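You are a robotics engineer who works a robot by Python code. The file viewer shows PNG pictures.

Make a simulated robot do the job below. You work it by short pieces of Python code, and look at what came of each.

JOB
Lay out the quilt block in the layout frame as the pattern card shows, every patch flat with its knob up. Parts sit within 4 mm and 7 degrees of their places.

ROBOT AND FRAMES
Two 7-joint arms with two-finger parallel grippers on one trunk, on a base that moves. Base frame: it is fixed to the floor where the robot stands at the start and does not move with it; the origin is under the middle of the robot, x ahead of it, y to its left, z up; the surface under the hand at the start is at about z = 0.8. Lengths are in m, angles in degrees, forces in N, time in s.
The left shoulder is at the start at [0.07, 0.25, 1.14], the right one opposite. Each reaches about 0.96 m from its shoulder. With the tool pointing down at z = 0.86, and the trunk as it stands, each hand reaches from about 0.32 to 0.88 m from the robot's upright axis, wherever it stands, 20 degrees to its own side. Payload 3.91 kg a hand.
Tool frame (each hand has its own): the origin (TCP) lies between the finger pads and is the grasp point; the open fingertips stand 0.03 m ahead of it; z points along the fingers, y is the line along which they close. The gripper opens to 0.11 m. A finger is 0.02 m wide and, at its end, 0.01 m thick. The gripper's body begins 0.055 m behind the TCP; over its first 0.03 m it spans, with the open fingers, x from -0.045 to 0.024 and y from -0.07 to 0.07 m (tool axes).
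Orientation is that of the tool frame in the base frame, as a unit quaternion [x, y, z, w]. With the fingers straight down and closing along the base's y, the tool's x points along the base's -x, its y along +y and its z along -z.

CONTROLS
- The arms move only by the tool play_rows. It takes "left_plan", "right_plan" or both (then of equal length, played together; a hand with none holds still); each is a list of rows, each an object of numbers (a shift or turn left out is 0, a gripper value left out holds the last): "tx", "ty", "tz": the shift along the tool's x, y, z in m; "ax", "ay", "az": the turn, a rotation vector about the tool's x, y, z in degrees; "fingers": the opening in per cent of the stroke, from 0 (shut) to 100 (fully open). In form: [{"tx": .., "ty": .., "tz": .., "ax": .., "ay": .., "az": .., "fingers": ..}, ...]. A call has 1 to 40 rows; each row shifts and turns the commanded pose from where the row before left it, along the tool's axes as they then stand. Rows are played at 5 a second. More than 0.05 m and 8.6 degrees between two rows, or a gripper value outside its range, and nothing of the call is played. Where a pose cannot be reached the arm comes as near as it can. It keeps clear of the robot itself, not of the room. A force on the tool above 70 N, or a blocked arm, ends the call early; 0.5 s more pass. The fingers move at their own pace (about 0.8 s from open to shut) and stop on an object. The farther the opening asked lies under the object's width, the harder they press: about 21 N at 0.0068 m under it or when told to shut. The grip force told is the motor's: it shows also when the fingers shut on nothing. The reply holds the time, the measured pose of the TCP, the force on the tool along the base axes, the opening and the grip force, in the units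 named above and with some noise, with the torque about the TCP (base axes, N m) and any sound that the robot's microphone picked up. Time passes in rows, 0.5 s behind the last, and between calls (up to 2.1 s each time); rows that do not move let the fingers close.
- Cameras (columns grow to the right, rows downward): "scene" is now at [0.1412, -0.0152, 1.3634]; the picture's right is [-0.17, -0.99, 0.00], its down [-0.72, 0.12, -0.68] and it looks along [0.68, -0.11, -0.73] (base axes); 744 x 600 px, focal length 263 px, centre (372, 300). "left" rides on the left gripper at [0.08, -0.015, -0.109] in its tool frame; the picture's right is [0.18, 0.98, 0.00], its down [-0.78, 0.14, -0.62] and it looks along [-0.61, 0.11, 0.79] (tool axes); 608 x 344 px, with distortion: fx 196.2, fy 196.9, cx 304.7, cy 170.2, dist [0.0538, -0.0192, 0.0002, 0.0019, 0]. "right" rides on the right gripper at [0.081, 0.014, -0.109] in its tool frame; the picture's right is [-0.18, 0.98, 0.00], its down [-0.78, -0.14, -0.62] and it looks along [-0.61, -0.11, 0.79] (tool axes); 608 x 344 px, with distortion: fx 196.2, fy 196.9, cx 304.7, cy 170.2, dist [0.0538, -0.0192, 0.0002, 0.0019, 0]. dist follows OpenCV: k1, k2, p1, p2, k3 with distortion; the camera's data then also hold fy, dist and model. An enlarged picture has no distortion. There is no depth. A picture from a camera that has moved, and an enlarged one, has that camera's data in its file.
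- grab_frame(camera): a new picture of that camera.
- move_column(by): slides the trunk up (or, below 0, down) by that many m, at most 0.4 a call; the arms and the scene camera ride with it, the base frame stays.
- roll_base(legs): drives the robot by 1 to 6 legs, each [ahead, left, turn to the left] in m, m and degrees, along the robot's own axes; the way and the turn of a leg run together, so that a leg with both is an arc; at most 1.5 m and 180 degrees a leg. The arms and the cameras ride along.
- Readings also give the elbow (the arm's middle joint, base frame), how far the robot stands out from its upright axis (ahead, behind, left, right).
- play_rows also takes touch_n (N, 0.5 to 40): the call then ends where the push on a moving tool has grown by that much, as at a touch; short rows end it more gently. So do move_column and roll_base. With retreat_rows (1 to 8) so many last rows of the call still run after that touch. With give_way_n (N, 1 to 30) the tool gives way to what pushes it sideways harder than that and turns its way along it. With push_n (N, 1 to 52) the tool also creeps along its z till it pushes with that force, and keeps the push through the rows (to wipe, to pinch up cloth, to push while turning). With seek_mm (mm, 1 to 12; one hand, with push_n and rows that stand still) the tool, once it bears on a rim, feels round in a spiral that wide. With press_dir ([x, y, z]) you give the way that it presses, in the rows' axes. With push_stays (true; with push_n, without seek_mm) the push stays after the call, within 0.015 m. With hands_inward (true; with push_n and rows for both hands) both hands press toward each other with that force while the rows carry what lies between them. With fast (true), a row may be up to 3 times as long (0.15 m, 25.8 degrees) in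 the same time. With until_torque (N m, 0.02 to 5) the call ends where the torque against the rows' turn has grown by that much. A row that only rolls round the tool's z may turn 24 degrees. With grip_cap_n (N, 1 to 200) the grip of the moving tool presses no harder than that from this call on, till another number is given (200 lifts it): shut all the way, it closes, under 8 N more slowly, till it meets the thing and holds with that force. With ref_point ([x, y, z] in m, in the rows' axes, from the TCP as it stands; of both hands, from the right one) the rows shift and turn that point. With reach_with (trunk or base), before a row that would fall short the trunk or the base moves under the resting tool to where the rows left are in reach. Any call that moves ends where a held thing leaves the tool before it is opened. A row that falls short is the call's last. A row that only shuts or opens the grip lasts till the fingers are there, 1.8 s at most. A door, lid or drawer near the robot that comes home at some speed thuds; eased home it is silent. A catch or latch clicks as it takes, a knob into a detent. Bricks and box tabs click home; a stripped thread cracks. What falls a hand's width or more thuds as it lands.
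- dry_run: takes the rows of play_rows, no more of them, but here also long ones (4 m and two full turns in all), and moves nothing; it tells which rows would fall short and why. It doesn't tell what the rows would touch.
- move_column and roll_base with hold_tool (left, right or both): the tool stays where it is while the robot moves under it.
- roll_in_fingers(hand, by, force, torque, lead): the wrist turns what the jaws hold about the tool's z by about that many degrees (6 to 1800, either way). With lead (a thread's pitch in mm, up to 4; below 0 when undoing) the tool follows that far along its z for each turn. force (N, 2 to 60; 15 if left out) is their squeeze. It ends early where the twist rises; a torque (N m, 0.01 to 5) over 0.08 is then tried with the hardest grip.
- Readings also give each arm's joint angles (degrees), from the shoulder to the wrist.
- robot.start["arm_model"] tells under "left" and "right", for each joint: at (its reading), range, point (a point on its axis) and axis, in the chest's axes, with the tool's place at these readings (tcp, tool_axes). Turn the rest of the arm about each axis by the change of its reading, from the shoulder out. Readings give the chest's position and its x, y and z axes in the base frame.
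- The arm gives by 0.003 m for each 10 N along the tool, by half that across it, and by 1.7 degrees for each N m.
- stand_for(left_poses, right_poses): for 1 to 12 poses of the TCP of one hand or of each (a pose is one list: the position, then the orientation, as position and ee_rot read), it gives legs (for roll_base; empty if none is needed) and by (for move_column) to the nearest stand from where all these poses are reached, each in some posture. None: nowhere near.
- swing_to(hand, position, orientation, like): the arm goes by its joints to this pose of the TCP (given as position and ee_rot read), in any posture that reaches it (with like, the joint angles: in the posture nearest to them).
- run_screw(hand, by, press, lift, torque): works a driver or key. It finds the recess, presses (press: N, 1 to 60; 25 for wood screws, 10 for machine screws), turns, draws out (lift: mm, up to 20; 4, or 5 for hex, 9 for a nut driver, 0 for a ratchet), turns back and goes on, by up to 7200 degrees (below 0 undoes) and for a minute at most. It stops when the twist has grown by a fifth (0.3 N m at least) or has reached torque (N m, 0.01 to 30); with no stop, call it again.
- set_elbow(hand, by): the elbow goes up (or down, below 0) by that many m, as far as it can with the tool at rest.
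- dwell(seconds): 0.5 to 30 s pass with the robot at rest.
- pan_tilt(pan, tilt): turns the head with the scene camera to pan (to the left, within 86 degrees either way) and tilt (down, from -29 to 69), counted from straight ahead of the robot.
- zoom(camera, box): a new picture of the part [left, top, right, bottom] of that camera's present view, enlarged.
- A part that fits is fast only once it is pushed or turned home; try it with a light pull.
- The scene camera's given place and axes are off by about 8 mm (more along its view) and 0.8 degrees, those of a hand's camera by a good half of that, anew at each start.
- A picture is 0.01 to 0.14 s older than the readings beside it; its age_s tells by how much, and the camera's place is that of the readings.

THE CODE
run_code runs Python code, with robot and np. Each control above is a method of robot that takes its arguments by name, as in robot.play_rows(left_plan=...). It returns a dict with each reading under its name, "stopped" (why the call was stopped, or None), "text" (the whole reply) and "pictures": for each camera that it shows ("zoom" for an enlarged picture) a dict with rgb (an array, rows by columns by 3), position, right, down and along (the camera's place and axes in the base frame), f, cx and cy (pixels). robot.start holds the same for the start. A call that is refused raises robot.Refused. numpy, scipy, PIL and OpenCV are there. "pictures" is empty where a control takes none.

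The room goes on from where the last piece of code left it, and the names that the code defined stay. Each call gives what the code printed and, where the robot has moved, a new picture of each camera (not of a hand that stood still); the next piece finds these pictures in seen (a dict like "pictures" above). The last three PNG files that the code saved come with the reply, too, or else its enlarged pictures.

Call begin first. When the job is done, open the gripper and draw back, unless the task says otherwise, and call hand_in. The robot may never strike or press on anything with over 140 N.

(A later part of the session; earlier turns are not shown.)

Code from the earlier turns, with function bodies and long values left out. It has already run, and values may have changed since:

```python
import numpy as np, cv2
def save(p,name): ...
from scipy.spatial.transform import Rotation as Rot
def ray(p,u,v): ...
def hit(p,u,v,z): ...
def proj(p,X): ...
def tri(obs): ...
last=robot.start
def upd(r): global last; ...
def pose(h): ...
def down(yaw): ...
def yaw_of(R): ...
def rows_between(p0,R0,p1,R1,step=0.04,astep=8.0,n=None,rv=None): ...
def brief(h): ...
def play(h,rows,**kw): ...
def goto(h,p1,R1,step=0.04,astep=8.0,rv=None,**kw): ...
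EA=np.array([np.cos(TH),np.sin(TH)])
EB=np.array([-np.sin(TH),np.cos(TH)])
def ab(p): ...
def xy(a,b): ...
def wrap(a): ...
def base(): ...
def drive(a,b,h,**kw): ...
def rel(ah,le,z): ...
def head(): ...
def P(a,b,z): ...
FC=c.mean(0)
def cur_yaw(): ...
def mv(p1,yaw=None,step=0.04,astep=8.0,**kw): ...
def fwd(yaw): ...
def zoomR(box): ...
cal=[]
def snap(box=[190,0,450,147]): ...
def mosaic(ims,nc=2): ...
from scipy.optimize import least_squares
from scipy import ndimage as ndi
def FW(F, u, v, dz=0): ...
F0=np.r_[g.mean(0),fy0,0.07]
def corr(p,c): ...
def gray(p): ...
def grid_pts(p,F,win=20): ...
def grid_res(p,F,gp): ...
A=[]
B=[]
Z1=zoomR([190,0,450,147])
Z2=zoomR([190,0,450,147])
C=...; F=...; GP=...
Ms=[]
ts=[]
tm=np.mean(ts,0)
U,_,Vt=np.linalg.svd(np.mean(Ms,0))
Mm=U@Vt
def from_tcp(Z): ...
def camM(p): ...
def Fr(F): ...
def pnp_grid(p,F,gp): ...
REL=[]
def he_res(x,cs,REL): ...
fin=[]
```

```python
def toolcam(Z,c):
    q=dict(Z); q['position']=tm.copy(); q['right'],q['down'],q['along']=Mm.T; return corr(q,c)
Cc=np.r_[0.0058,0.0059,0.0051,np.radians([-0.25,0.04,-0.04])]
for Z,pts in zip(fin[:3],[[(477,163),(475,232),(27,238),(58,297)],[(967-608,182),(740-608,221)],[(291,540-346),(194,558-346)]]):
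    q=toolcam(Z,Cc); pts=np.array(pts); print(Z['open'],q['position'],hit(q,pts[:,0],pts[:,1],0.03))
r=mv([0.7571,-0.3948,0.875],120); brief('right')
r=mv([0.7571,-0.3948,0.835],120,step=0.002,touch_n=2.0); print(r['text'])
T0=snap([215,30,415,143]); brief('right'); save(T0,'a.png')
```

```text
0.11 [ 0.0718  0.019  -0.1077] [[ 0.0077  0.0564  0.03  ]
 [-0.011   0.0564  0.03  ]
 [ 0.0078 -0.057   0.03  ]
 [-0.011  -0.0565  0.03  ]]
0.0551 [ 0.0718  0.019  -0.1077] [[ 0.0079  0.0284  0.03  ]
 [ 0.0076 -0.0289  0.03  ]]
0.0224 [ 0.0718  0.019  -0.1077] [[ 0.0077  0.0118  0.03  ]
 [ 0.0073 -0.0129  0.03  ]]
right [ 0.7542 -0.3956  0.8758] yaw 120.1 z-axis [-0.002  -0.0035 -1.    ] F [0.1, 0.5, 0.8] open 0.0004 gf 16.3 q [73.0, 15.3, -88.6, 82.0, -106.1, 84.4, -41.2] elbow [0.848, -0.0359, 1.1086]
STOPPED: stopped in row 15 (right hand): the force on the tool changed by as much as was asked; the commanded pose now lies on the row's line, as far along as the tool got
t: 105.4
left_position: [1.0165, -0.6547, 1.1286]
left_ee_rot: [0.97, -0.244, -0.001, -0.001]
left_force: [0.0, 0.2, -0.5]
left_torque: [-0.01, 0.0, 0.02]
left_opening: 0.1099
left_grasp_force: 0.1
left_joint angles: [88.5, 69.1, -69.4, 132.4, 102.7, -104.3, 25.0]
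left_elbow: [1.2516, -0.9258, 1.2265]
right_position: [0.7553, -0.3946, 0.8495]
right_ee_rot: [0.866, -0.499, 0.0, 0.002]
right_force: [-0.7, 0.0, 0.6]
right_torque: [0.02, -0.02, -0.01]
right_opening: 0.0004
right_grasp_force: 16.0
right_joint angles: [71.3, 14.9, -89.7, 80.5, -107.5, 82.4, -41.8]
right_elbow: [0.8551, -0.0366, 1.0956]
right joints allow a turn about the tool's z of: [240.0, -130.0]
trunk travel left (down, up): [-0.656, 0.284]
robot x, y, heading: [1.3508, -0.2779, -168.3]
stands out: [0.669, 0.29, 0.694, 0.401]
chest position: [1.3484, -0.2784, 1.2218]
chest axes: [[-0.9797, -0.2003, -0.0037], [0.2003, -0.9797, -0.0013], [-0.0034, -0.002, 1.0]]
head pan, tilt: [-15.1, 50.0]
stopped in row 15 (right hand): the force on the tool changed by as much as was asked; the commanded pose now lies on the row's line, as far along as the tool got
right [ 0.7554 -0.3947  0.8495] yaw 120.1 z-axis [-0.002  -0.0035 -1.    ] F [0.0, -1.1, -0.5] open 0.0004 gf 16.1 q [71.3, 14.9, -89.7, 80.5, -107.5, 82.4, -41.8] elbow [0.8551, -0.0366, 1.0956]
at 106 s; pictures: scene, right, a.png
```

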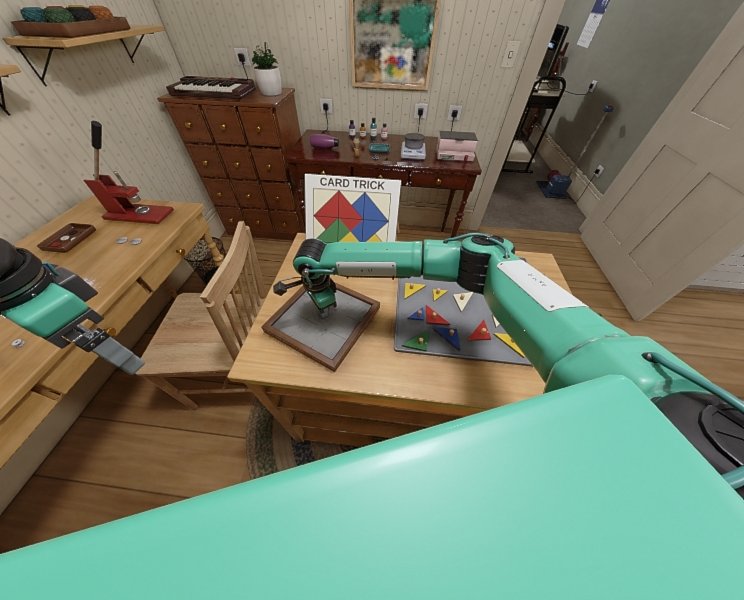

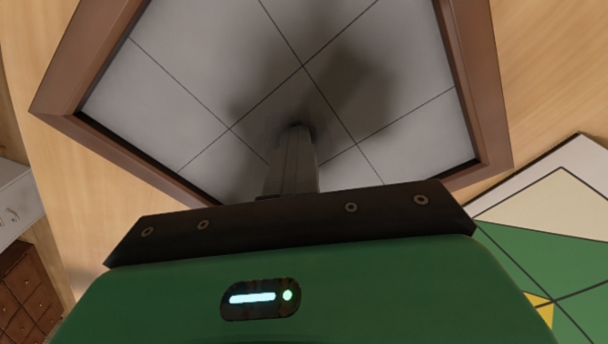

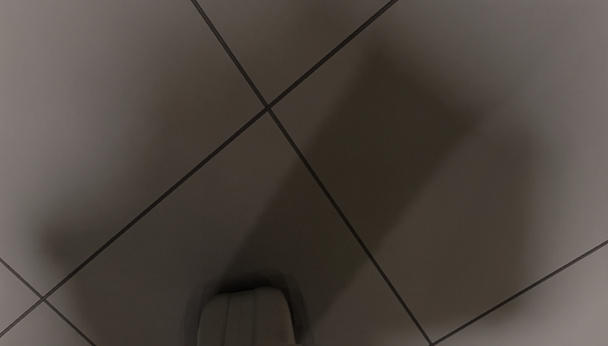

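```python
F=np.array([0.7570,-0.3948,0.8200,56.9,0.070])
def gridpose(box=[150,0,470,181],Z=None):
    if Z is None: Z=snap(box)
    p=corr(Z,Cc); gp=grid_pts(p,F,14); q=pnp_grid(p,F,gp); gp=grid_pts(q,F,5); q=pnp_grid(q,F,gp)
    tc=toolcam(Z,Cc); Rt=camM(q)@camM(tc).T; pt=q['position']-Rt@tc['position']
    return pt,Rot.from_matrix(Rt),Z,q,np.std(grid_res(q,F,gp))
pt,Rt,Z,q,e=gridpose(); print('touch',pt,yaw_of(Rt),Rt.as_matrix()[:,2],q['position'],e,Z['tcp'])
log=[]
prev=pt
for d in [(0,0,-0.02),(0.001,0,0),(0.001,0,0),(-0.001,0,0),(0,0.001,0),(0,-0.002,0),(0.01,0.01,0),(-0.011,-0.009,0),(0,0,0.015),(0,0,-0.015),(0,0,-0.04),(0,0,0.04)]:
    r=play('right',[dict(tx=d[0],ty=d[1],tz=d[2])])
    pt,Rt,Z,q,e=gridpose(); print(d,'moved',(Rt.inv().apply(pt-prev)*1000).round(2),'yaw %.2f'%yaw_of(Rt),Rt.as_matrix()[:2,2],'tcp-vis',((Z['tcp']-pt)*1000).round(2),'cam-vis',((corr(Z,Cc)['position']-q['position'])*1000).round(2),'%.3f'%e); prev=pt
```

```text
touch [ 0.7553 -0.3958  0.8489] 119.85713966422924 [-0.0014 -0.0007 -1.    ] [ 0.7747 -0.4675  0.9566] 0.015041321645383186 [ 0.7553 -0.3947  0.8495]
(0, 0, -0.02) moved [ -0.19   0.26 -19.85] yaw 119.86 [-0.0019 -0.001 ] tcp-vis [ 0.02 -0.17  1.48] cam-vis [-0.04  2.34  0.76] 0.017
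(0.001, 0, 0) moved [ 1.12  0.39 -0.02] yaw 119.86 [-0.0017 -0.0009] tcp-vis [-0.3   1.2   0.16] cam-vis [-0.74  0.63  0.15] 0.016
(0.001, 0, 0) moved [ 1.65 -0.46 -0.03] yaw 119.86 [-0.0018 -0.0008] tcp-vis [0.38 0.6  0.93] cam-vis [0.72 0.83 1.34] 0.019
(-0.001, 0, 0) moved [-1.11  0.12 -0.04] yaw 119.86 [-0.0018 -0.0007] tcp-vis [0.53 2.19 0.69] cam-vis [-0.02  0.93  1.4 ] 0.017
(0, 0.001, 0) moved [-0.33  0.68 -0.06] yaw 119.86 [-0.0018 -0.001 ] tcp-vis [-0.11  1.64  1.43] cam-vis [-0.87  1.85  2.14] 0.017
(0, -0.002, 0) moved [-0.01 -1.58 -0.01] yaw 119.86 [-0.0018 -0.0006] tcp-vis [1.02 1.35 2.53] cam-vis [0.08 0.7  0.74] 0.018
(0.01, 0.01, 0) moved [10.31  9.76  0.22] yaw 119.85 [-0.0018 -0.0008] tcp-vis [1.06 2.05 0.93] cam-vis [0.02 1.28 1.12] 0.014
(-0.011, -0.009, 0) moved [-11.02  -8.87  -0.22] yaw 119.87 [-0.0016 -0.0009] tcp-vis [-0.14  1.17  2.33] cam-vis [0.71 1.2  1.21] 0.018
(0, 0, 0.015) moved [ 0.17 -0.07 15.23] yaw 119.87 [-0.0015 -0.0005] tcp-vis [-0.57  0.99  0.65] cam-vis [0.61 1.06 1.46] 0.015
(0, 0, -0.015) moved [ -0.09   0.17 -14.99] yaw 119.86 [-0.0018 -0.0007] tcp-vis [ 0.7   1.49 -0.04] cam-vis [0.05 2.04 1.78] 0.016
(0, 0, -0.04) moved [  0.22   0.47 -40.84] yaw 119.86 [-0.002  -0.0003] tcp-vis [ 0.91 -0.2   1.53] cam-vis [-0.05  1.51  2.28] 0.023
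(0, 0, 0.04) moved [-0.66 -0.52 40.38] yaw 119.86 [-0.0017 -0.0009] tcp-vis [-0.04  0.51  1.31] cam-vis [0.31 1.83 1.9 ] 0.019
at 119 s; pictures: scene, right, 154_zoom.png, 157_zoom.png, 160_zoom.png
```

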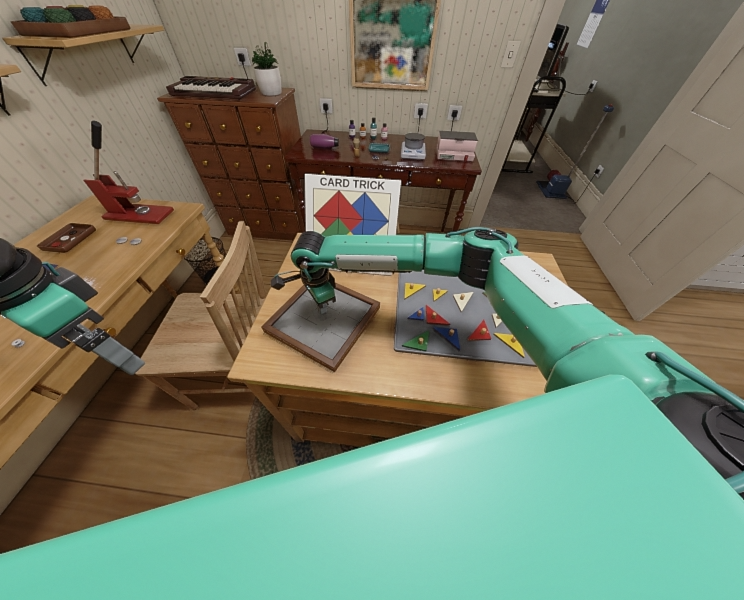

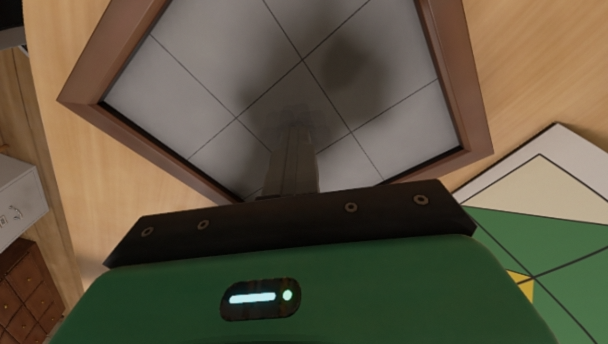

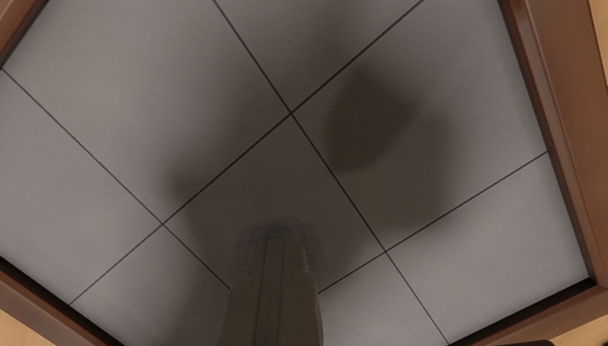

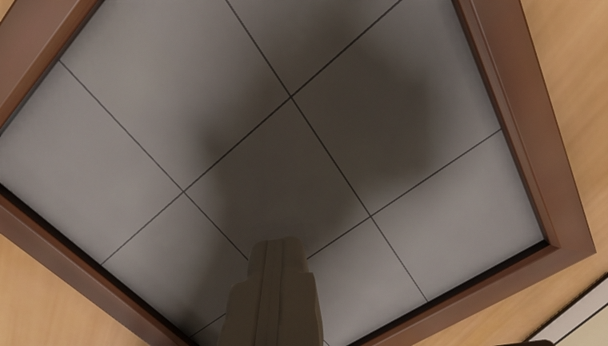

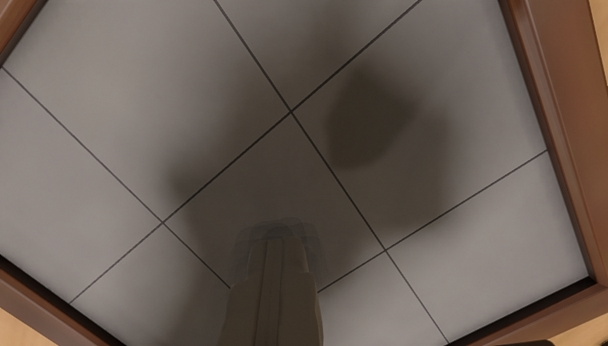

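```python
CT=np.array([0.0722,0.019,-0.1064]); CM=camM(toolcam(cal[0],Cc))
def setcam(Z,p,R):
    q=dict(Z); q['position']=p+R.apply(CT); q['right'],q['down'],q['along']=(R.as_matrix()@CM).T; q['p']=np.array(p); q['R']=R; return q
def fuse(Z):
    R1=Rot.from_quat(Z['rot']); R2=Rot.from_matrix(camM(Z)@Mm.T); R=Rot.from_rotvec((R2*R1.inv()).as_rotvec()/2)*R1
    p=(Z['tcp']+Z['position']-R.apply(tm))/2
    return setcam(Z,p,R)
def look(box=[150,0,470,181],wait=True):
    if wait: return fuse(snap(box))
    Z=zoomR(box); Z['tcp']=np.array(last['right_position']); Z['rot']=np.array(last['right_ee_rot']); return fuse(Z)
r=mv([0.757,-0.395,0.96],150)
r=play('right',[dict(fingers=100)])
sv=[]
for a,b in [(0.80,0.09),(0.80,0.30),(0.60,0.30),(0.60,0.10)]:
    r=mv(P(a,b,0.97),178); brief('right'); sv.append(look([170,0,440,153]))
    if r['stopped']: break
save(mosaic(sv),'a.png')
```

```text
right [ 0.8018 -0.0546  0.969 ] yaw 178.1 z-axis [-0.006   0.0001 -1.    ] F [-0.3, 0.4, 0.1] open 0.1103 gf 0.1 q [78.2, 65.8, -85.9, 118.1, -97.7, 86.1, -114.1] elbow [0.9887, 0.2702, 1.186]
right [0.8429 0.1513 0.9699] yaw 177.8 z-axis [ 0.004  -0.0001 -1.    ] F [0.5, 0.3, 0.1] open 0.1103 gf 0.0 q [73.4, 92.9, -83.7, 116.6, -93.8, 80.6, -142.4] elbow [1.1521, 0.347, 1.2254]
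right [0.6442 0.1849 0.9699] yaw 177.8 z-axis [-0.    -0.002 -1.   ] F [-0.2, 0.0, 0.5] open 0.1103 gf 0.0 q [81.7, 69.2, -86.9, 76.1, -91.7, 84.6, -159.5] elbow [1.0063, 0.2851, 1.1993]
right [ 0.607  -0.0108  0.9696] yaw 178.3 z-axis [-0.    -0.002 -1.   ] F [-1.0, -0.1, -0.3] open 0.1103 gf 0.1 q [81.8, 51.7, -85.4, 77.6, -94.6, 86.9, -140.9] elbow [0.9166, 0.1965, 1.1821]
at 132 s; pictures: scene, right, a.png
```

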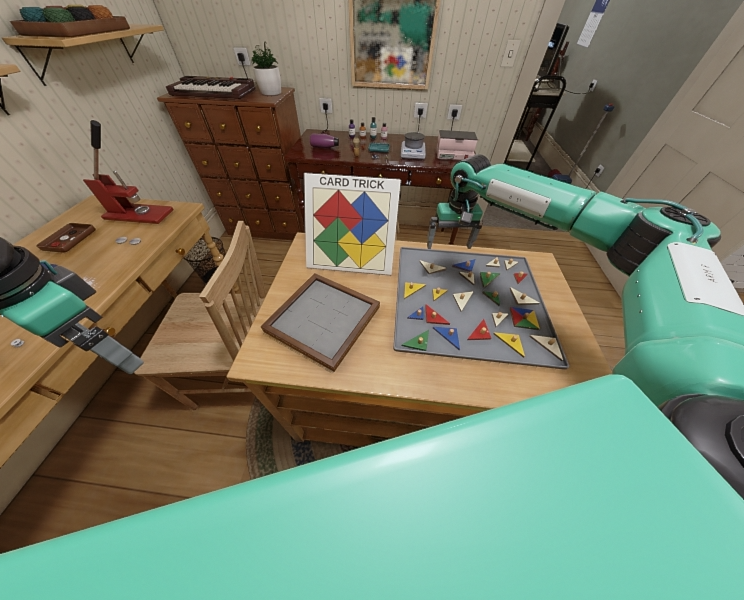

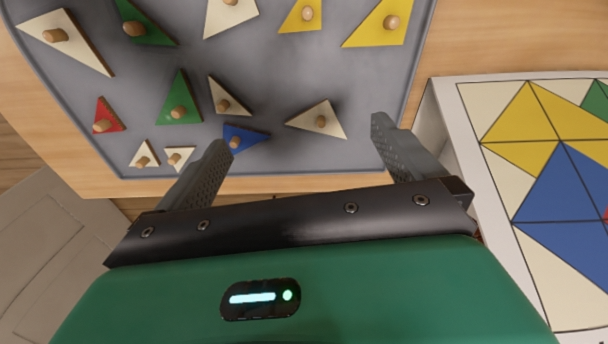

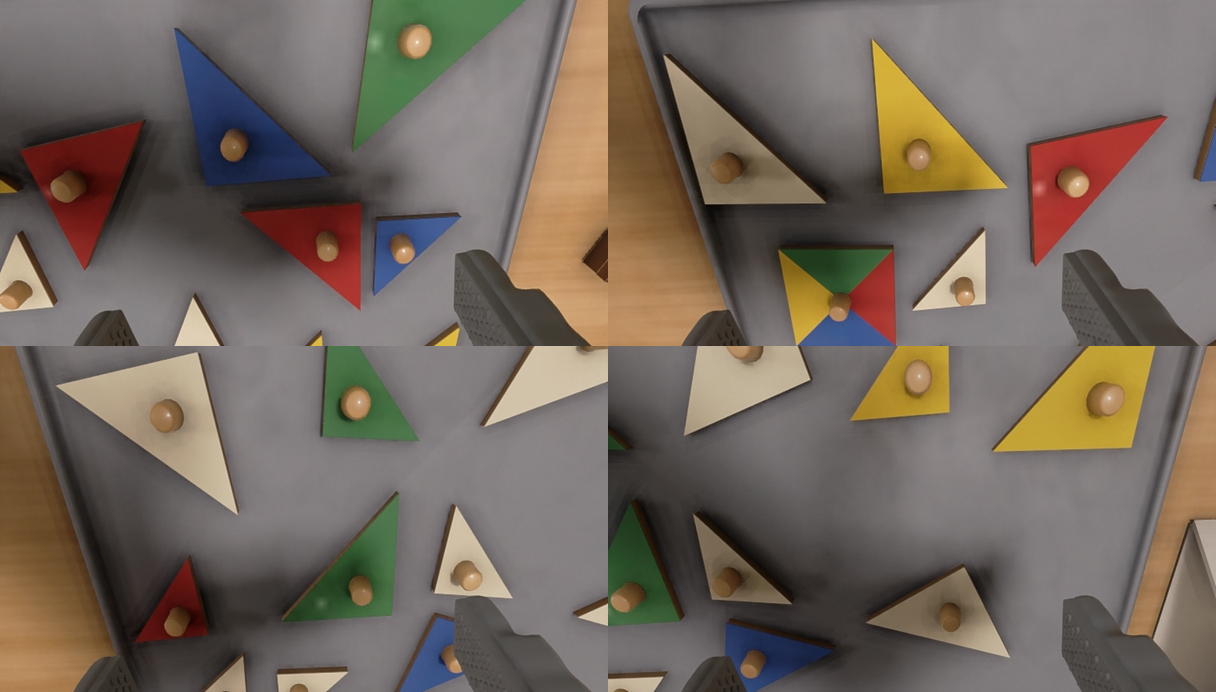

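```python
print(tri([(sv[0],145,121),(sv[1],1166-608,117)]),tri([(sv[0],21,153),(sv[1],1030-608,146)]),tri([(sv[0],85,269),(sv[1],1035-608,265)]))
print(tri([(sv[2],455,505-346),(sv[3],694-608,513-346)]),tri([(sv[2],513,598-346),(sv[3],792-608,603-346)]),tri([(sv[2],482,426-346),(sv[3],685-608,435-346)]))
def ortho(p,org,ex,ey,w,h,res,border=0):
    # pixel (i,j) -> org + i*res*ex + j*res*ey
    I,J=np.meshgrid(np.arange(w),np.arange(h)); X=np.array(org)+(I.ravel()[:,None]*np.array(ex)+J.ravel()[:,None]*np.array(ey))*res
    uv=proj(p,X).astype(np.float32).reshape(h,w,2)
    return cv2.remap(p['rgb'],uv[...,0],uv[...,1],cv2.INTER_CUBIC,borderValue=(border,)*3)
EA3=np.r_[EA,0];EB3=np.r_[EB,0]
r=mv(P(0.69,0.21,1.08),178); TV=look([175,0,435,147])
save(ortho(TV,P(0.42,-0.05,0.81),EB3,EA3,1040,1040,0.0005),'a.png')
SS=robot.zoom(camera='scene',box=[385,235,575,385])['pictures']['zoom']
save(ortho(SS,P(0.42,-0.05,0.81),EB3,EA3,1040,1040,0.0005),'b.png')
```

```text
[0.8515 0.0105 0.8106] [0.8526 0.0799 0.8125] [0.7852 0.0805 0.8121]
[0.6443 0.0957 0.8124] [0.5854 0.0621 0.8142] [0.6778 0.0824 0.8119]
at 134 s; pictures: scene, right, a.png, b.png
```

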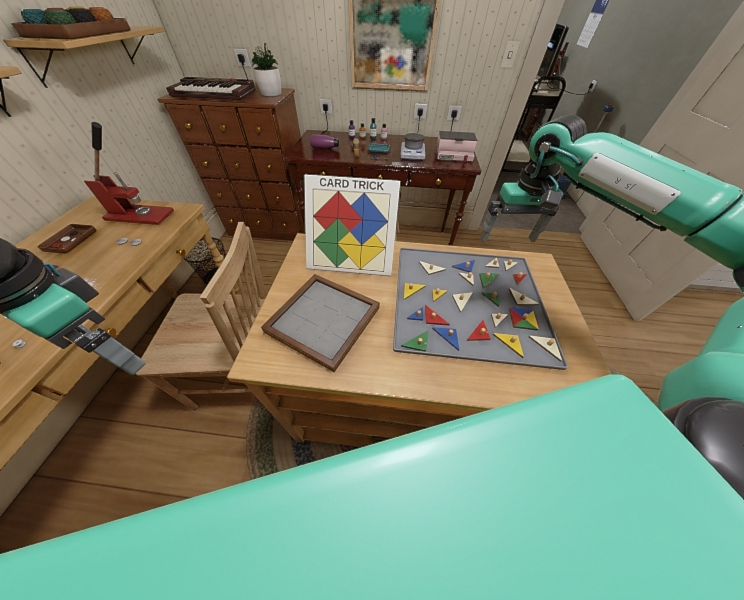

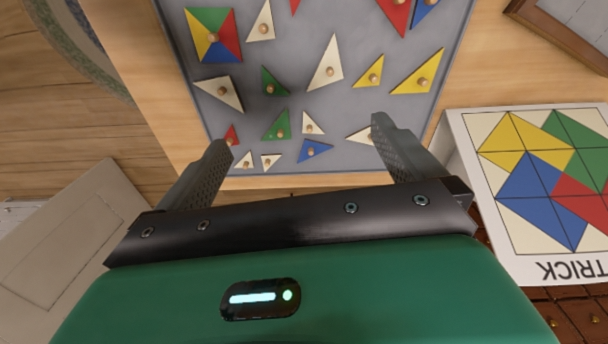

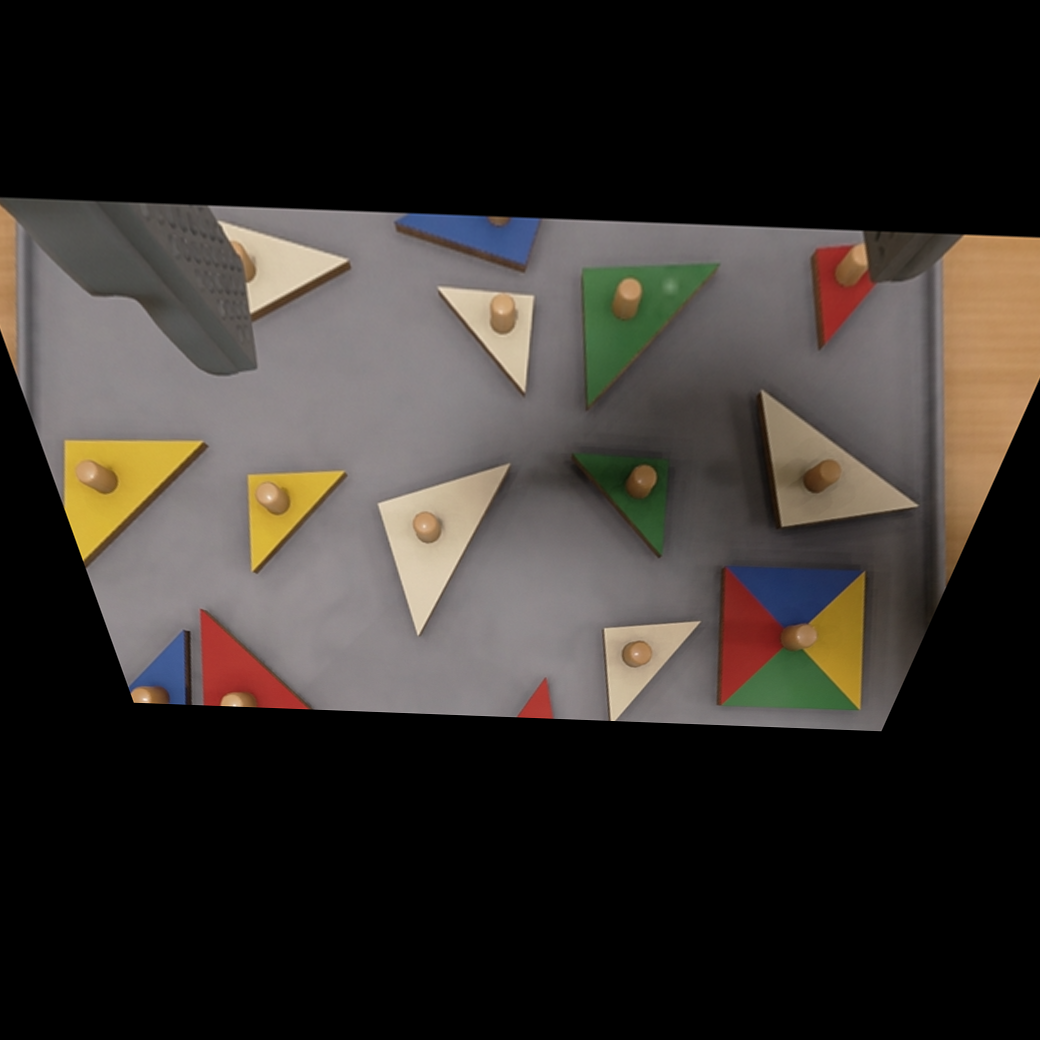

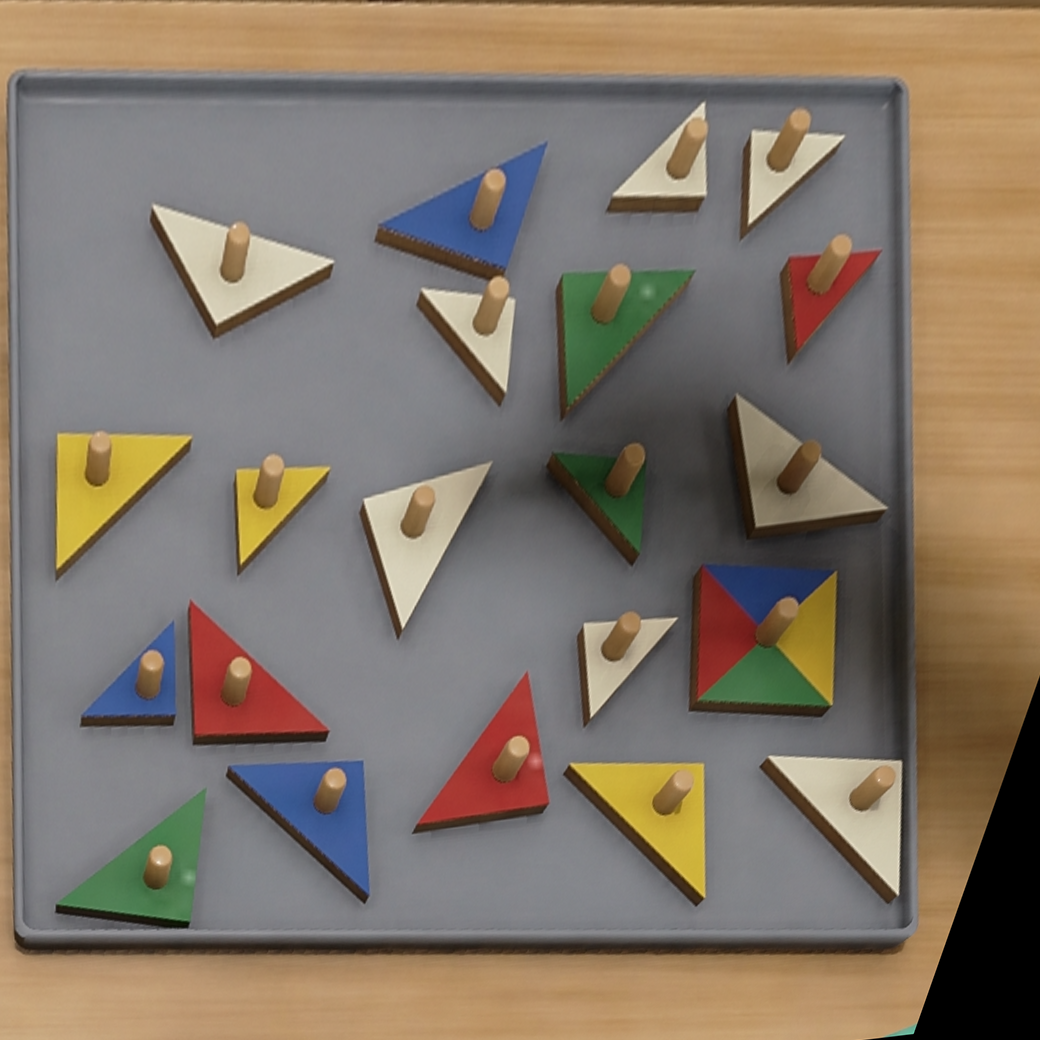

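```python
# rough corners (right angle first) in the scene plan view
raw={
'cB1':[(216,326),(153,205),(334,261)],'bB1':[(506,266),(379,225),(547,142)],'cS1':[(707,195),(612,195),(705,101)],'cS2':[(751,131),(845,135),(748,228)],
'cS3':[(515,298),(421,289),(506,393)],'gB1':[(563,274),(695,270),(567,408)],'rS':[(789,257),(882,250),(795,353)],
'yB1':[(58,434),(191,436),(57,570)],'yS':[(237,470),(330,467),(241,565)],'cB2':[(363,499),(492,462),(401,630)],'gS':[(647,458),(552,452),(638,553)],'cB3':[(755,528),(737,394),(887,508)],
'bS':[(175,715),(82,716),(174,621)],'rB1':[(195,733),(191,599),(328,730)],'cS4':[(584,624),(678,617),(590,718)],
'rB2':[(549,804),(528,672),(417,826)],'bB2':[(363,761),(229,766),(369,894)],'gB2':[(190,917),(207,788),(57,904)],'yB2':[(704,764),(570,764),(705,899)],'cB4':[(902,761),(768,756),(897,896)]}
def o2w(u,v):
    # correct the scene plan view by the hand camera's plan view
    return P(0.42+v*0.0005,-0.05+u*0.0005,0.812)
src=np.array([(58,434),(191,436),(363,499),(492,462),(401,630),(563,274),(695,270),(755,528),(737,394),(887,508),(584,624),(191,599),(334,261),(789,257)],float)
dst=np.array([(65,440),(204,441),(379,504),(511,463),(419,636),(583,269),(720,264),(781,527),(762,390),(918,506),(604,629),(201,609),(349,259),(816,250)],float)
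Aff=np.linalg.lstsq(np.c_[src,np.ones(len(src))],dst,rcond=None)[0]
PC={}
for k,v in raw.items():
    v=np.c_[np.array(v,float),np.ones(3)]@Aff; W=np.array([o2w(*x) for x in v]); d=(W[1]+W[2])/2-W[0]
    PC[k]=np.r_[W.mean(0)[:2],np.degrees(np.arctan2(d[1],d[0]))]   # centroid, direction from the right angle to the long side
    print(k,PC[k],ab(PC[k][:2]),np.linalg.norm(W[1]-W[0]).round(4),np.linalg.norm(W[2]-W[0]).round(4))
v=np.array([(705,565,1),(837,571,1),(832,706,1),(697,700,1)],float)@Aff; W=np.array([o2w(*x) for x in v]); d=(W[0]+W[3])/2-W.mean(0)
PC['sq']=np.r_[W.mean(0)[:2],np.degrees(np.arctan2(d[1],d[0]))]; print('sq (dir to red)',PC['sq'])
def box_for(p,X,margin=8):
    q=dict(p); q.update(f=196.2,fy=196.9,cx=304.7,cy=170.2); q['dist']=np.array([0.0538,-0.0192,0.0002,0.0019,0])
    uv=proj(q,X); lo=uv.min(0)-margin; hi=uv.max(0)+margin; c=(lo+hi)/2; w=max(hi[0]-lo[0],(hi[1]-lo[1])*608/344,104); h=w*344/608
    c[1]=max(c[1],h/2); c[0]=min(max(c[0],w/2),608-w/2)
    return [c[0]-w/2,c[1]-h/2,c[0]+w/2,c[1]+h/2]
def here(): return setcam({},*pose('right'))
cu=[]
for y in (178,88,-2):
    r=mv(np.r_[PC['cB2'][:2],0.885]+0.005*fwd(y),y)
    cu.append(look(box_for(here(),np.r_[PC['cB2'][:2],0.812]+0.045*np.array([[1,0,0],[-1,0,0],[0,1,0],[0,-1,0]]),3)))
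brief('right')
save(cv2.resize(mosaic(cu[:2],1),None,fx=2,fy=2,interpolation=cv2.INTER_CUBIC),'a.png'); save(cv2.resize(cu[2]['rgb'],None,fx=2,fy=2,interpolation=cv2.INTER_CUBIC),'b.png')
```

```text
cB1 [  0.556   -0.0275 153.1787] [0.5518 0.0733] 0.0696 0.0695
bB1 [   0.5502    0.1004 -162.7101] [0.523 0.198] 0.0683 0.0673
cS1 [   0.5433    0.2046 -144.1147] [0.4974 0.2993] 0.0488 0.0482
cS2 [ 0.553   0.2585 31.954 ] [0.4973 0.3541] 0.0483 0.0498
cS3 [  0.6089   0.0913 -60.1208] [0.5824 0.1998] 0.0484 0.049
gB1 [ 0.6151  0.1568 36.2826] [0.5767 0.2653] 0.0678 0.0688
rS [ 0.6181  0.2678 38.0577] [0.5596 0.375 ] 0.0479 0.0493
yB1 [ 0.6536 -0.1145 33.6844] [0.6635 0.0054] 0.0683 0.0698
yS [ 0.6785 -0.0317 36.5087] [0.673  0.0913] 0.0478 0.0488
cB2 [ 0.7063  0.0411 50.7896] [0.6873 0.1679] 0.0691 0.0698
gS [  0.7015   0.1431 -59.4339] [0.6641 0.2673] 0.0488 0.049
cB3 [  0.7115   0.2355 133.3367] [0.6573 0.3601] 0.0693 0.0687
bS [   0.7602   -0.1123 -144.7158] [0.7679 0.0267] 0.0478 0.0482
rB1 [  0.77    -0.0649 126.6546] [0.769  0.0752] 0.0688 0.0683
cS4 [ 0.7854  0.1303 39.0015] [0.7489 0.2699] 0.0484 0.0483
rB2 [   0.8328    0.0593 -135.6236] [0.8084 0.2086] 0.0685 0.0688
bB2 [  0.8375  -0.0343 -52.9206] [0.8299 0.1174] 0.0689 0.0683
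gB2 [   0.8545   -0.1256 -150.8546] [0.8632 0.0307] 0.0669 0.0685
yB2 [  0.8678   0.1372 -54.6241] [0.8287 0.2916] 0.0688 0.0693
cB4 [  0.8823   0.2369 -56.9381] [0.825  0.3922] 0.0688 0.0694
sq (dir to red) [   0.7895    0.208  -102.2433]
right [0.7112 0.0416 0.8849] yaw -1.8 z-axis [ 0.002 -0.002 -1.   ] F [-0.1, 0.2, 0.4] open 0.1103 gf 0.0 q [68.5, 65.8, -83.8, 96.0, -100.2, 77.5, 44.3] elbow [0.9944, 0.2693, 1.1559]
at 142 s; pictures: scene, right, a.png, b.png
```

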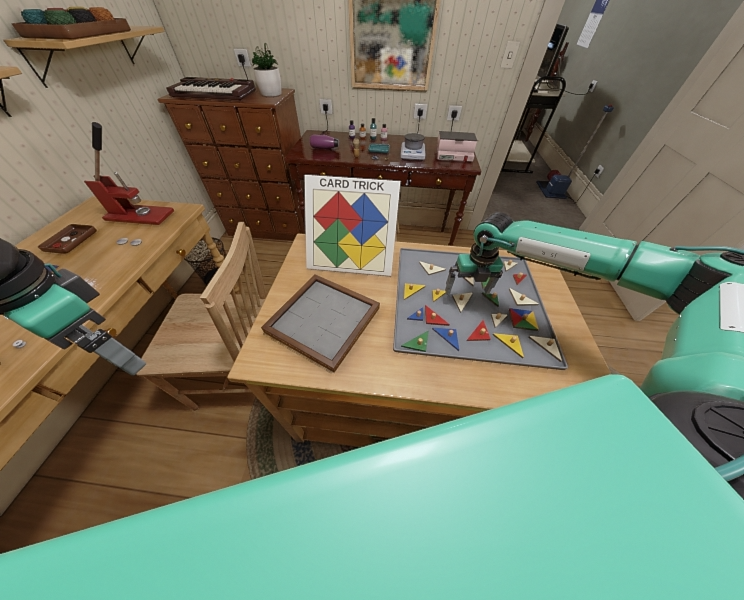

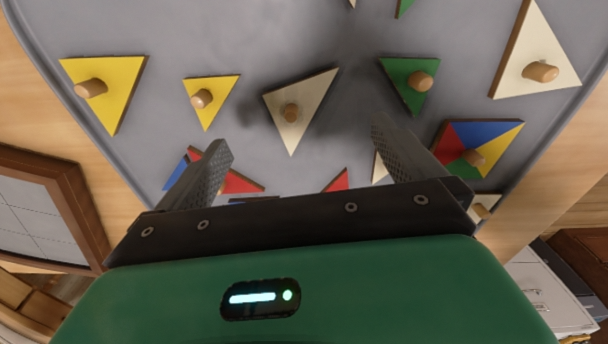

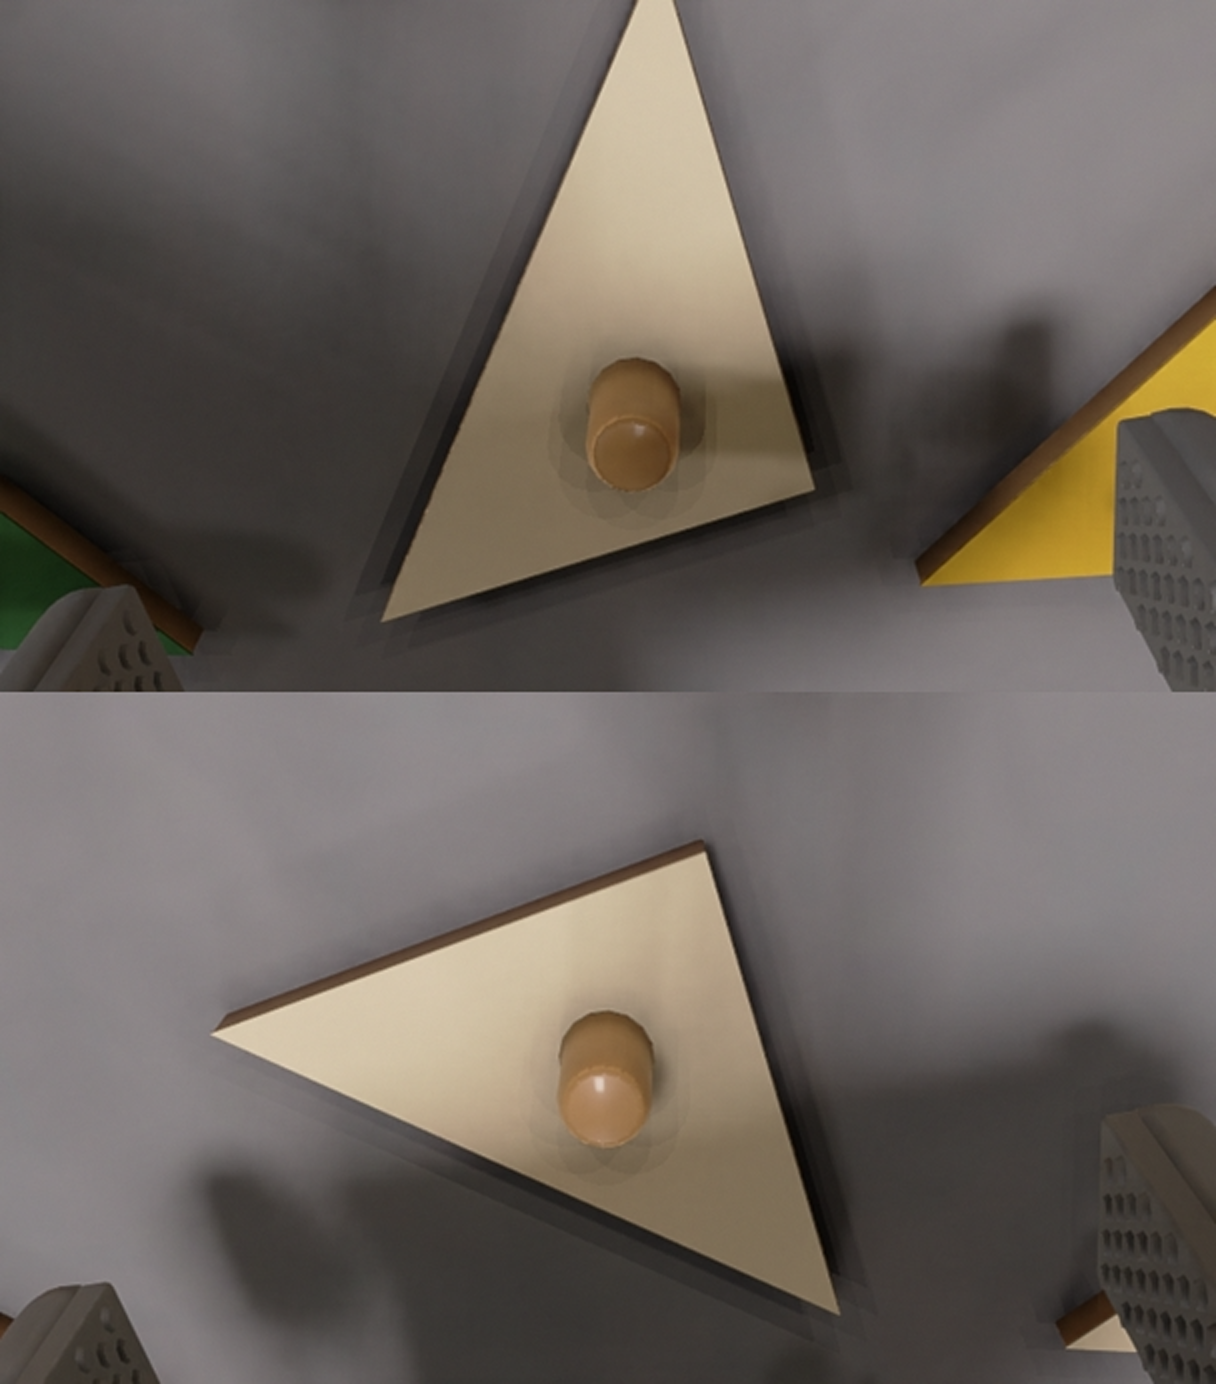

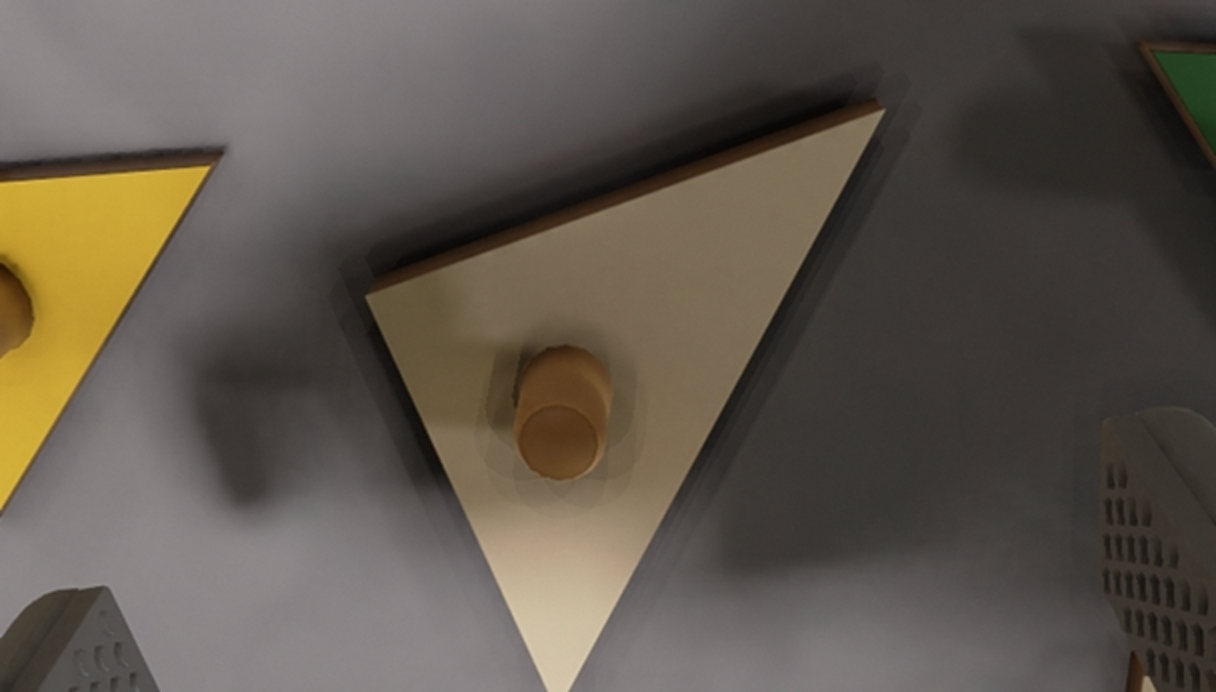

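```python
def shape(kind,L):
    if kind=='Q': return np.array([[1,-1],[1,1],[-1,1],[-1,-1]])*L/2
    return np.array([[-np.sqrt(2)/3,0],[np.sqrt(2)/6,-1/np.sqrt(2)],[np.sqrt(2)/6,1/np.sqrt(2)]])*L   # CCW
def R2(a): a=np.radians(a); return np.array([[np.cos(a),-np.sin(a)],[np.sin(a),np.cos(a)]])
def poly(V,x,z): return np.c_[V@R2(x[2]).T+x[:2],np.full(len(V),z)]
def edge_pts(p,W,win_in,win_out,thr=0.10,occl=None,ds=0.002,endm=0.004):
    # W: 3D polygon, CCW seen from above. returns [edge,u,v]: first colour step going outward
    if '_L' not in p: p['_L']=np.stack([ndi.gaussian_filter(np.log(p['rgb'][...,c].astype(np.float32)+15),0.7) for c in range(3)],0)
    Lg=p['_L']; H,Wd=Lg.shape[1:]; out=[]
    nz=np.cross(W[1]-W[0],W[2]-W[1]); nz/=np.linalg.norm(nz)
    for k in range(len(W)):
        a,b=W[k],W[(k+1)%len(W)]; Ln=np.linalg.norm(b-a); d=(b-a)/Ln; n=np.cross(d,nz)
        for t in np.arange(endm+2.4*win_in,Ln-endm-2.4*win_in+1e-9,ds):
            X=a+t*d
            if occl is not None and (occl(X-n*win_in) or occl(X+n*0.001)): continue
            u0,ui,uo,ud=proj(p,np.array([X,X-n*win_in,X+n*win_out,X+d*0.001]))
            dd=(ud-u0)/np.linalg.norm(ud-u0); nn=np.array([dd[1],-dd[0]]); 
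            if nn@(uo-u0)<0: nn=-nn
            s=np.arange((ui-u0)@nn-1.5,(uo-u0)@nn+1.5,0.25); Q=u0+s[:,None]*nn
            if Q[:,0].min()<2 or Q[:,1].min()<2 or Q[:,0].max()>Wd-3 or Q[:,1].max()>H-3: continue
            pr=np.stack([sum(ndi.map_coordinates(Lg[c],(Q+j*dd)[:,::-1].T,order=1) for j in (-1.5,0,1.5))/3 for c in range(3)],1)
            g=np.linalg.norm(pr[4:]-pr[:-4],axis=1)
            if len(g)<5: continue
            m=np.where((g[1:-1]>=g[:-2])&(g[1:-1]>g[2:])&(g[1:-1]>max(thr,0.3*g.max())))[0]
            if len(m)==0: continue
            i=m[0]+1
            # half-way point in plain intensity
            e=np.exp(pr); i0=max(i+2-8,0); i1=min(i+2+7,len(e)-1); dv=e[i1]-e[i0]; f=(e[i0:i1+1]-e[i0])@dv/(dv@dv+1e-9)
            j=np.argmax(f>=0.5)
            if j==0: continue
            ss=s[i0+j-1]+0.25*(0.5-f[j-1])/(f[j]-f[j-1]+1e-9)
            out.append([k,*(u0+ss*nn)])
    return np.array(out).reshape(-1,3)
def poly_res(p,W,ep):
    nz=np.cross(W[1]-W[0],W[2]-W[1]); nz/=np.linalg.norm(nz)
    d=ray(p,ep[:,1],ep[:,2]); o=p['position']; X=o+d*(((W[0]-o)@nz)/(d@nz))[:,None]
    k=ep[:,0].astype(int); E=np.roll(W,-1,0)-W; N=np.cross(E,nz); N/=np.linalg.norm(N,axis=1)[:,None]
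    return ((X-W[k])*N[k]).sum(1)*1000
def knob_occl(p,c,z,r=0.0085,h=0.017):
    o=p['position']
    def f(X):
        for hh in np.linspace(0,h,5):
            Y=X+(o-X)*((z+hh-X[2])/(o[2]-X[2]))
            if np.hypot(*(Y[:2]-c))<r: return True
        return False
    return f
def fit_piece(p,kind,L,x0,z,wins=(0.003,0.0012),freeL=True,occl2=None):
    x=np.r_[x0[:3],L]
    for w in wins:
        o1=knob_occl(p,x[:2],z); oc=o1 if occl2 is None else (lambda X:o1(X) or occl2(X))
        ep=edge_pts(p,poly(shape(kind,x[3]),x,z),w,w,occl=oc)
        if len(ep)<8: return None
        f=lambda y: np.r_[poly_res(p,poly(shape(kind,y[3]),y,z),ep),(y[3]-L)*(30 if freeL else 1e6)]
        for fs in (0.5,0.1): x=least_squares(f,x,loss='cauchy',f_scale=fs,x_scale=[1e-3,1e-3,1,1e-3]).x
    e=f(x)[:-1]; inl=abs(e)<0.25
    return dict(x=x,ep=ep,inl=inl,n=[int((inl&(ep[:,0]==k)).sum()) for k in range(4 if kind=='Q' else 3)],rms=e[inl].std())
def draw(p,polys=(),pts=(),sc=2):
    im=cv2.resize(p['rgb'],None,fx=sc,fy=sc,interpolation=cv2.INTER_CUBIC)
    for W in polys: cv2.polylines(im,[np.round(((proj(p,W)+0.5)*sc-0.5)*16).astype(np.int32)],True,(0,255,255),1,cv2.LINE_AA,4)
    for u in pts: cv2.circle(im,tuple(np.round(((np.array(u)+0.5)*sc-0.5)*16).astype(int).tolist()),24,(255,0,255),-1,cv2.LINE_AA,4)
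    return im
fits=[fit_piece(p,'B',0.069,PC['cB2'],0.812) for p in cu]
for p,f in zip(cu,fits): print(f['x'],f['n'],f['rms'],p['p'])
# knob and thickness
for p,f,pts in zip(cu,fits,[[(634,358),(588,404),(681,400),(632,454),(594,454),(671,452)],[(606,1010-692),(560,1058-692),(654,1054-692),(605,1107-692),(566,1107-692),(644,1105-692)],[(566,345),(518,390),(612,392),(558,441),(519,441),(598,441)]]):
    pts=(np.array(pts)+0.5)/2-0.5; B=hit(p,pts[:3,0],pts[:3,1],0.812); x=f['x']
    c=(B[1]+B[2])/2; print('dia',np.linalg.norm(B[1]-B[2]),'centre local',R2(-x[2])@(c[:2]-x[:2]),'front',np.linalg.norm(B[0,:2]-x[:2]))
    d=ray(p,pts[3,0],pts[3,1])[0]; t=((x[:2]-p['position'][:2])@d[:2])/(d[:2]@d[:2]); T=p['position']+t*d; print(' top',T[2]-0.812,T[:2]-x[:2], np.linalg.norm(np.diff(hit(p,pts[4:,0],pts[4:,1],T[2]),axis=0)))
for p,(t,b) in [(cu[1],((705,851-692),(701,839-692))),(cu[1],((211,1034-692),(224,1016-692))),(cu[0],((921,586),(916,566)))]:
    X=hit(p,t[0]/2,t[1]/2,0.812); d=ray(p,b[0]/2,b[1]/2)[0]; tt=((X[:2]-p['position'][:2])@d[:2])/(d[:2]@d[:2]); print('thick',0.812-(p['position']+tt*d)[2])
save(draw(cu[1],[poly(shape('B',fits[1]['x'][3]),fits[1]['x'],0.812)],fits[1]['ep'][:,1:]),'a.png')
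```

```text
[ 0.705   0.0399 51.4481  0.0696] [28, 43, 28] 0.047864365206860084 [0.6992 0.038  0.8848]
[ 0.7073  0.0419 51.5437  0.0694] [28, 39, 28] 0.01524235098962202 [0.7066 0.0479 0.8847]
[ 0.7081  0.0395 51.5171  0.0695] [28, 43, 28] 0.012387893199746005 [0.7116 0.0413 0.8849]
dia 0.012924199893602236 centre local [-0.0039 -0.0002] front 0.005850998312184402
 top 0.020422335781431156 [-0.0011 -0.0037] 0.00970975457963938
dia 0.012722274887096112 centre local [-0.0043 -0.0001] front 0.010200997959840256
 top 0.007742413195066078 [-0.0016  0.0005] 0.010331569552828672
dia 0.012860506459934768 centre local [-0.004  -0.0001] front 0.00866829896169475
 top 0.014304592105801817 [-0.0015 -0.0036] 0.010193404850727634
thick 0.006718156302799594
thick 0.007139416592850334
thick 0.006246832666303437
at 142 s; pictures: a.png
```

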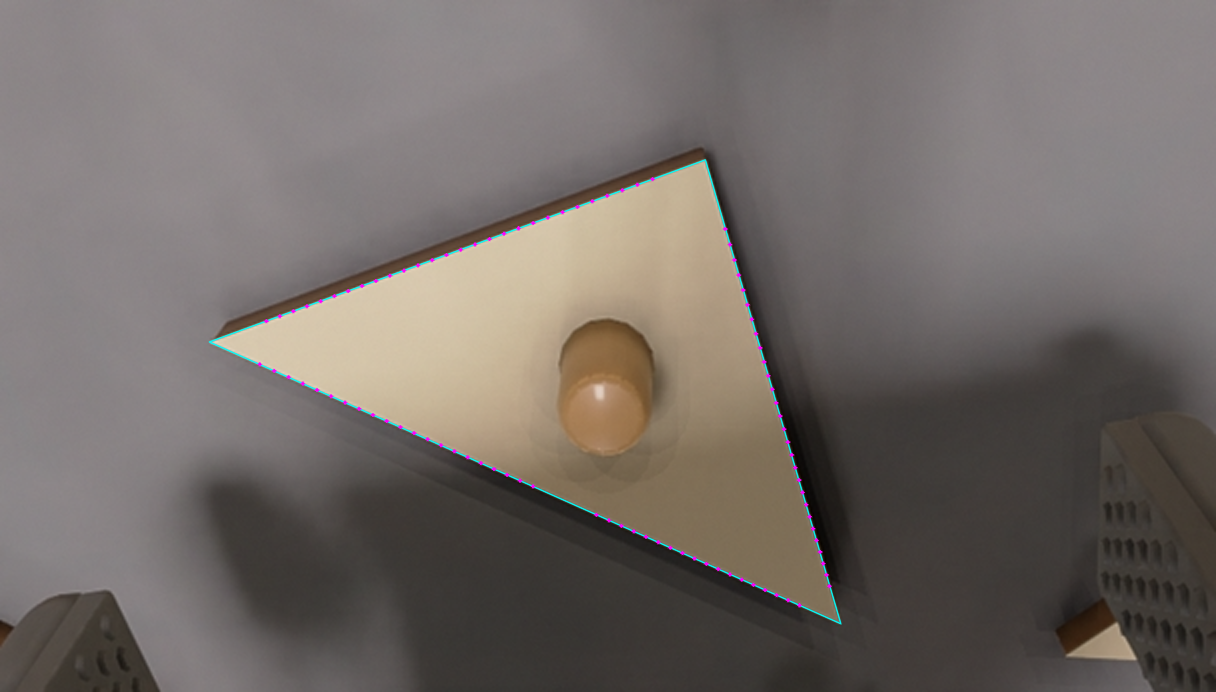

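```python
r=mv(np.r_[PC['cB2'][:2],0.93],30)
r=play('right',[dict(fingers=20)])
FU=F[3]   # yaw of the frame's u axis (card's right)
r=mv(np.r_[FW(F,0.5,0.5)[:2],0.93],FU+90)
r=mv(np.r_[FW(F,0.8,0.75)[:2],0.885],FU+90-20); brief('right')
pt,Rt,Z,q,e=gridpose([130,0,480,198]); print(pt,e); W1=q
Zc=zoomR([330,60,434,119]); Zc.update({k:q[k] for k in ('position','right','down','along')}); W2=Zc
save(draw(q),'a.png'); save(draw(Zc),'b.png')
```

```text
right [ 0.7432 -0.3193  0.8841] yaw 127.1 z-axis [ 0.0054  0.0018 -1.    ] F [0.2, -0.3, -0.1] open 0.0222 gf 0.1 q [75.7, 25.3, -91.2, 89.0, -102.8, 82.6, -50.9] elbow [0.8479, 0.0313, 1.1298]
[ 0.7421 -0.3202  0.8838] 0.01875016928229461
at 150 s; pictures: scene, right, a.png, b.png
```

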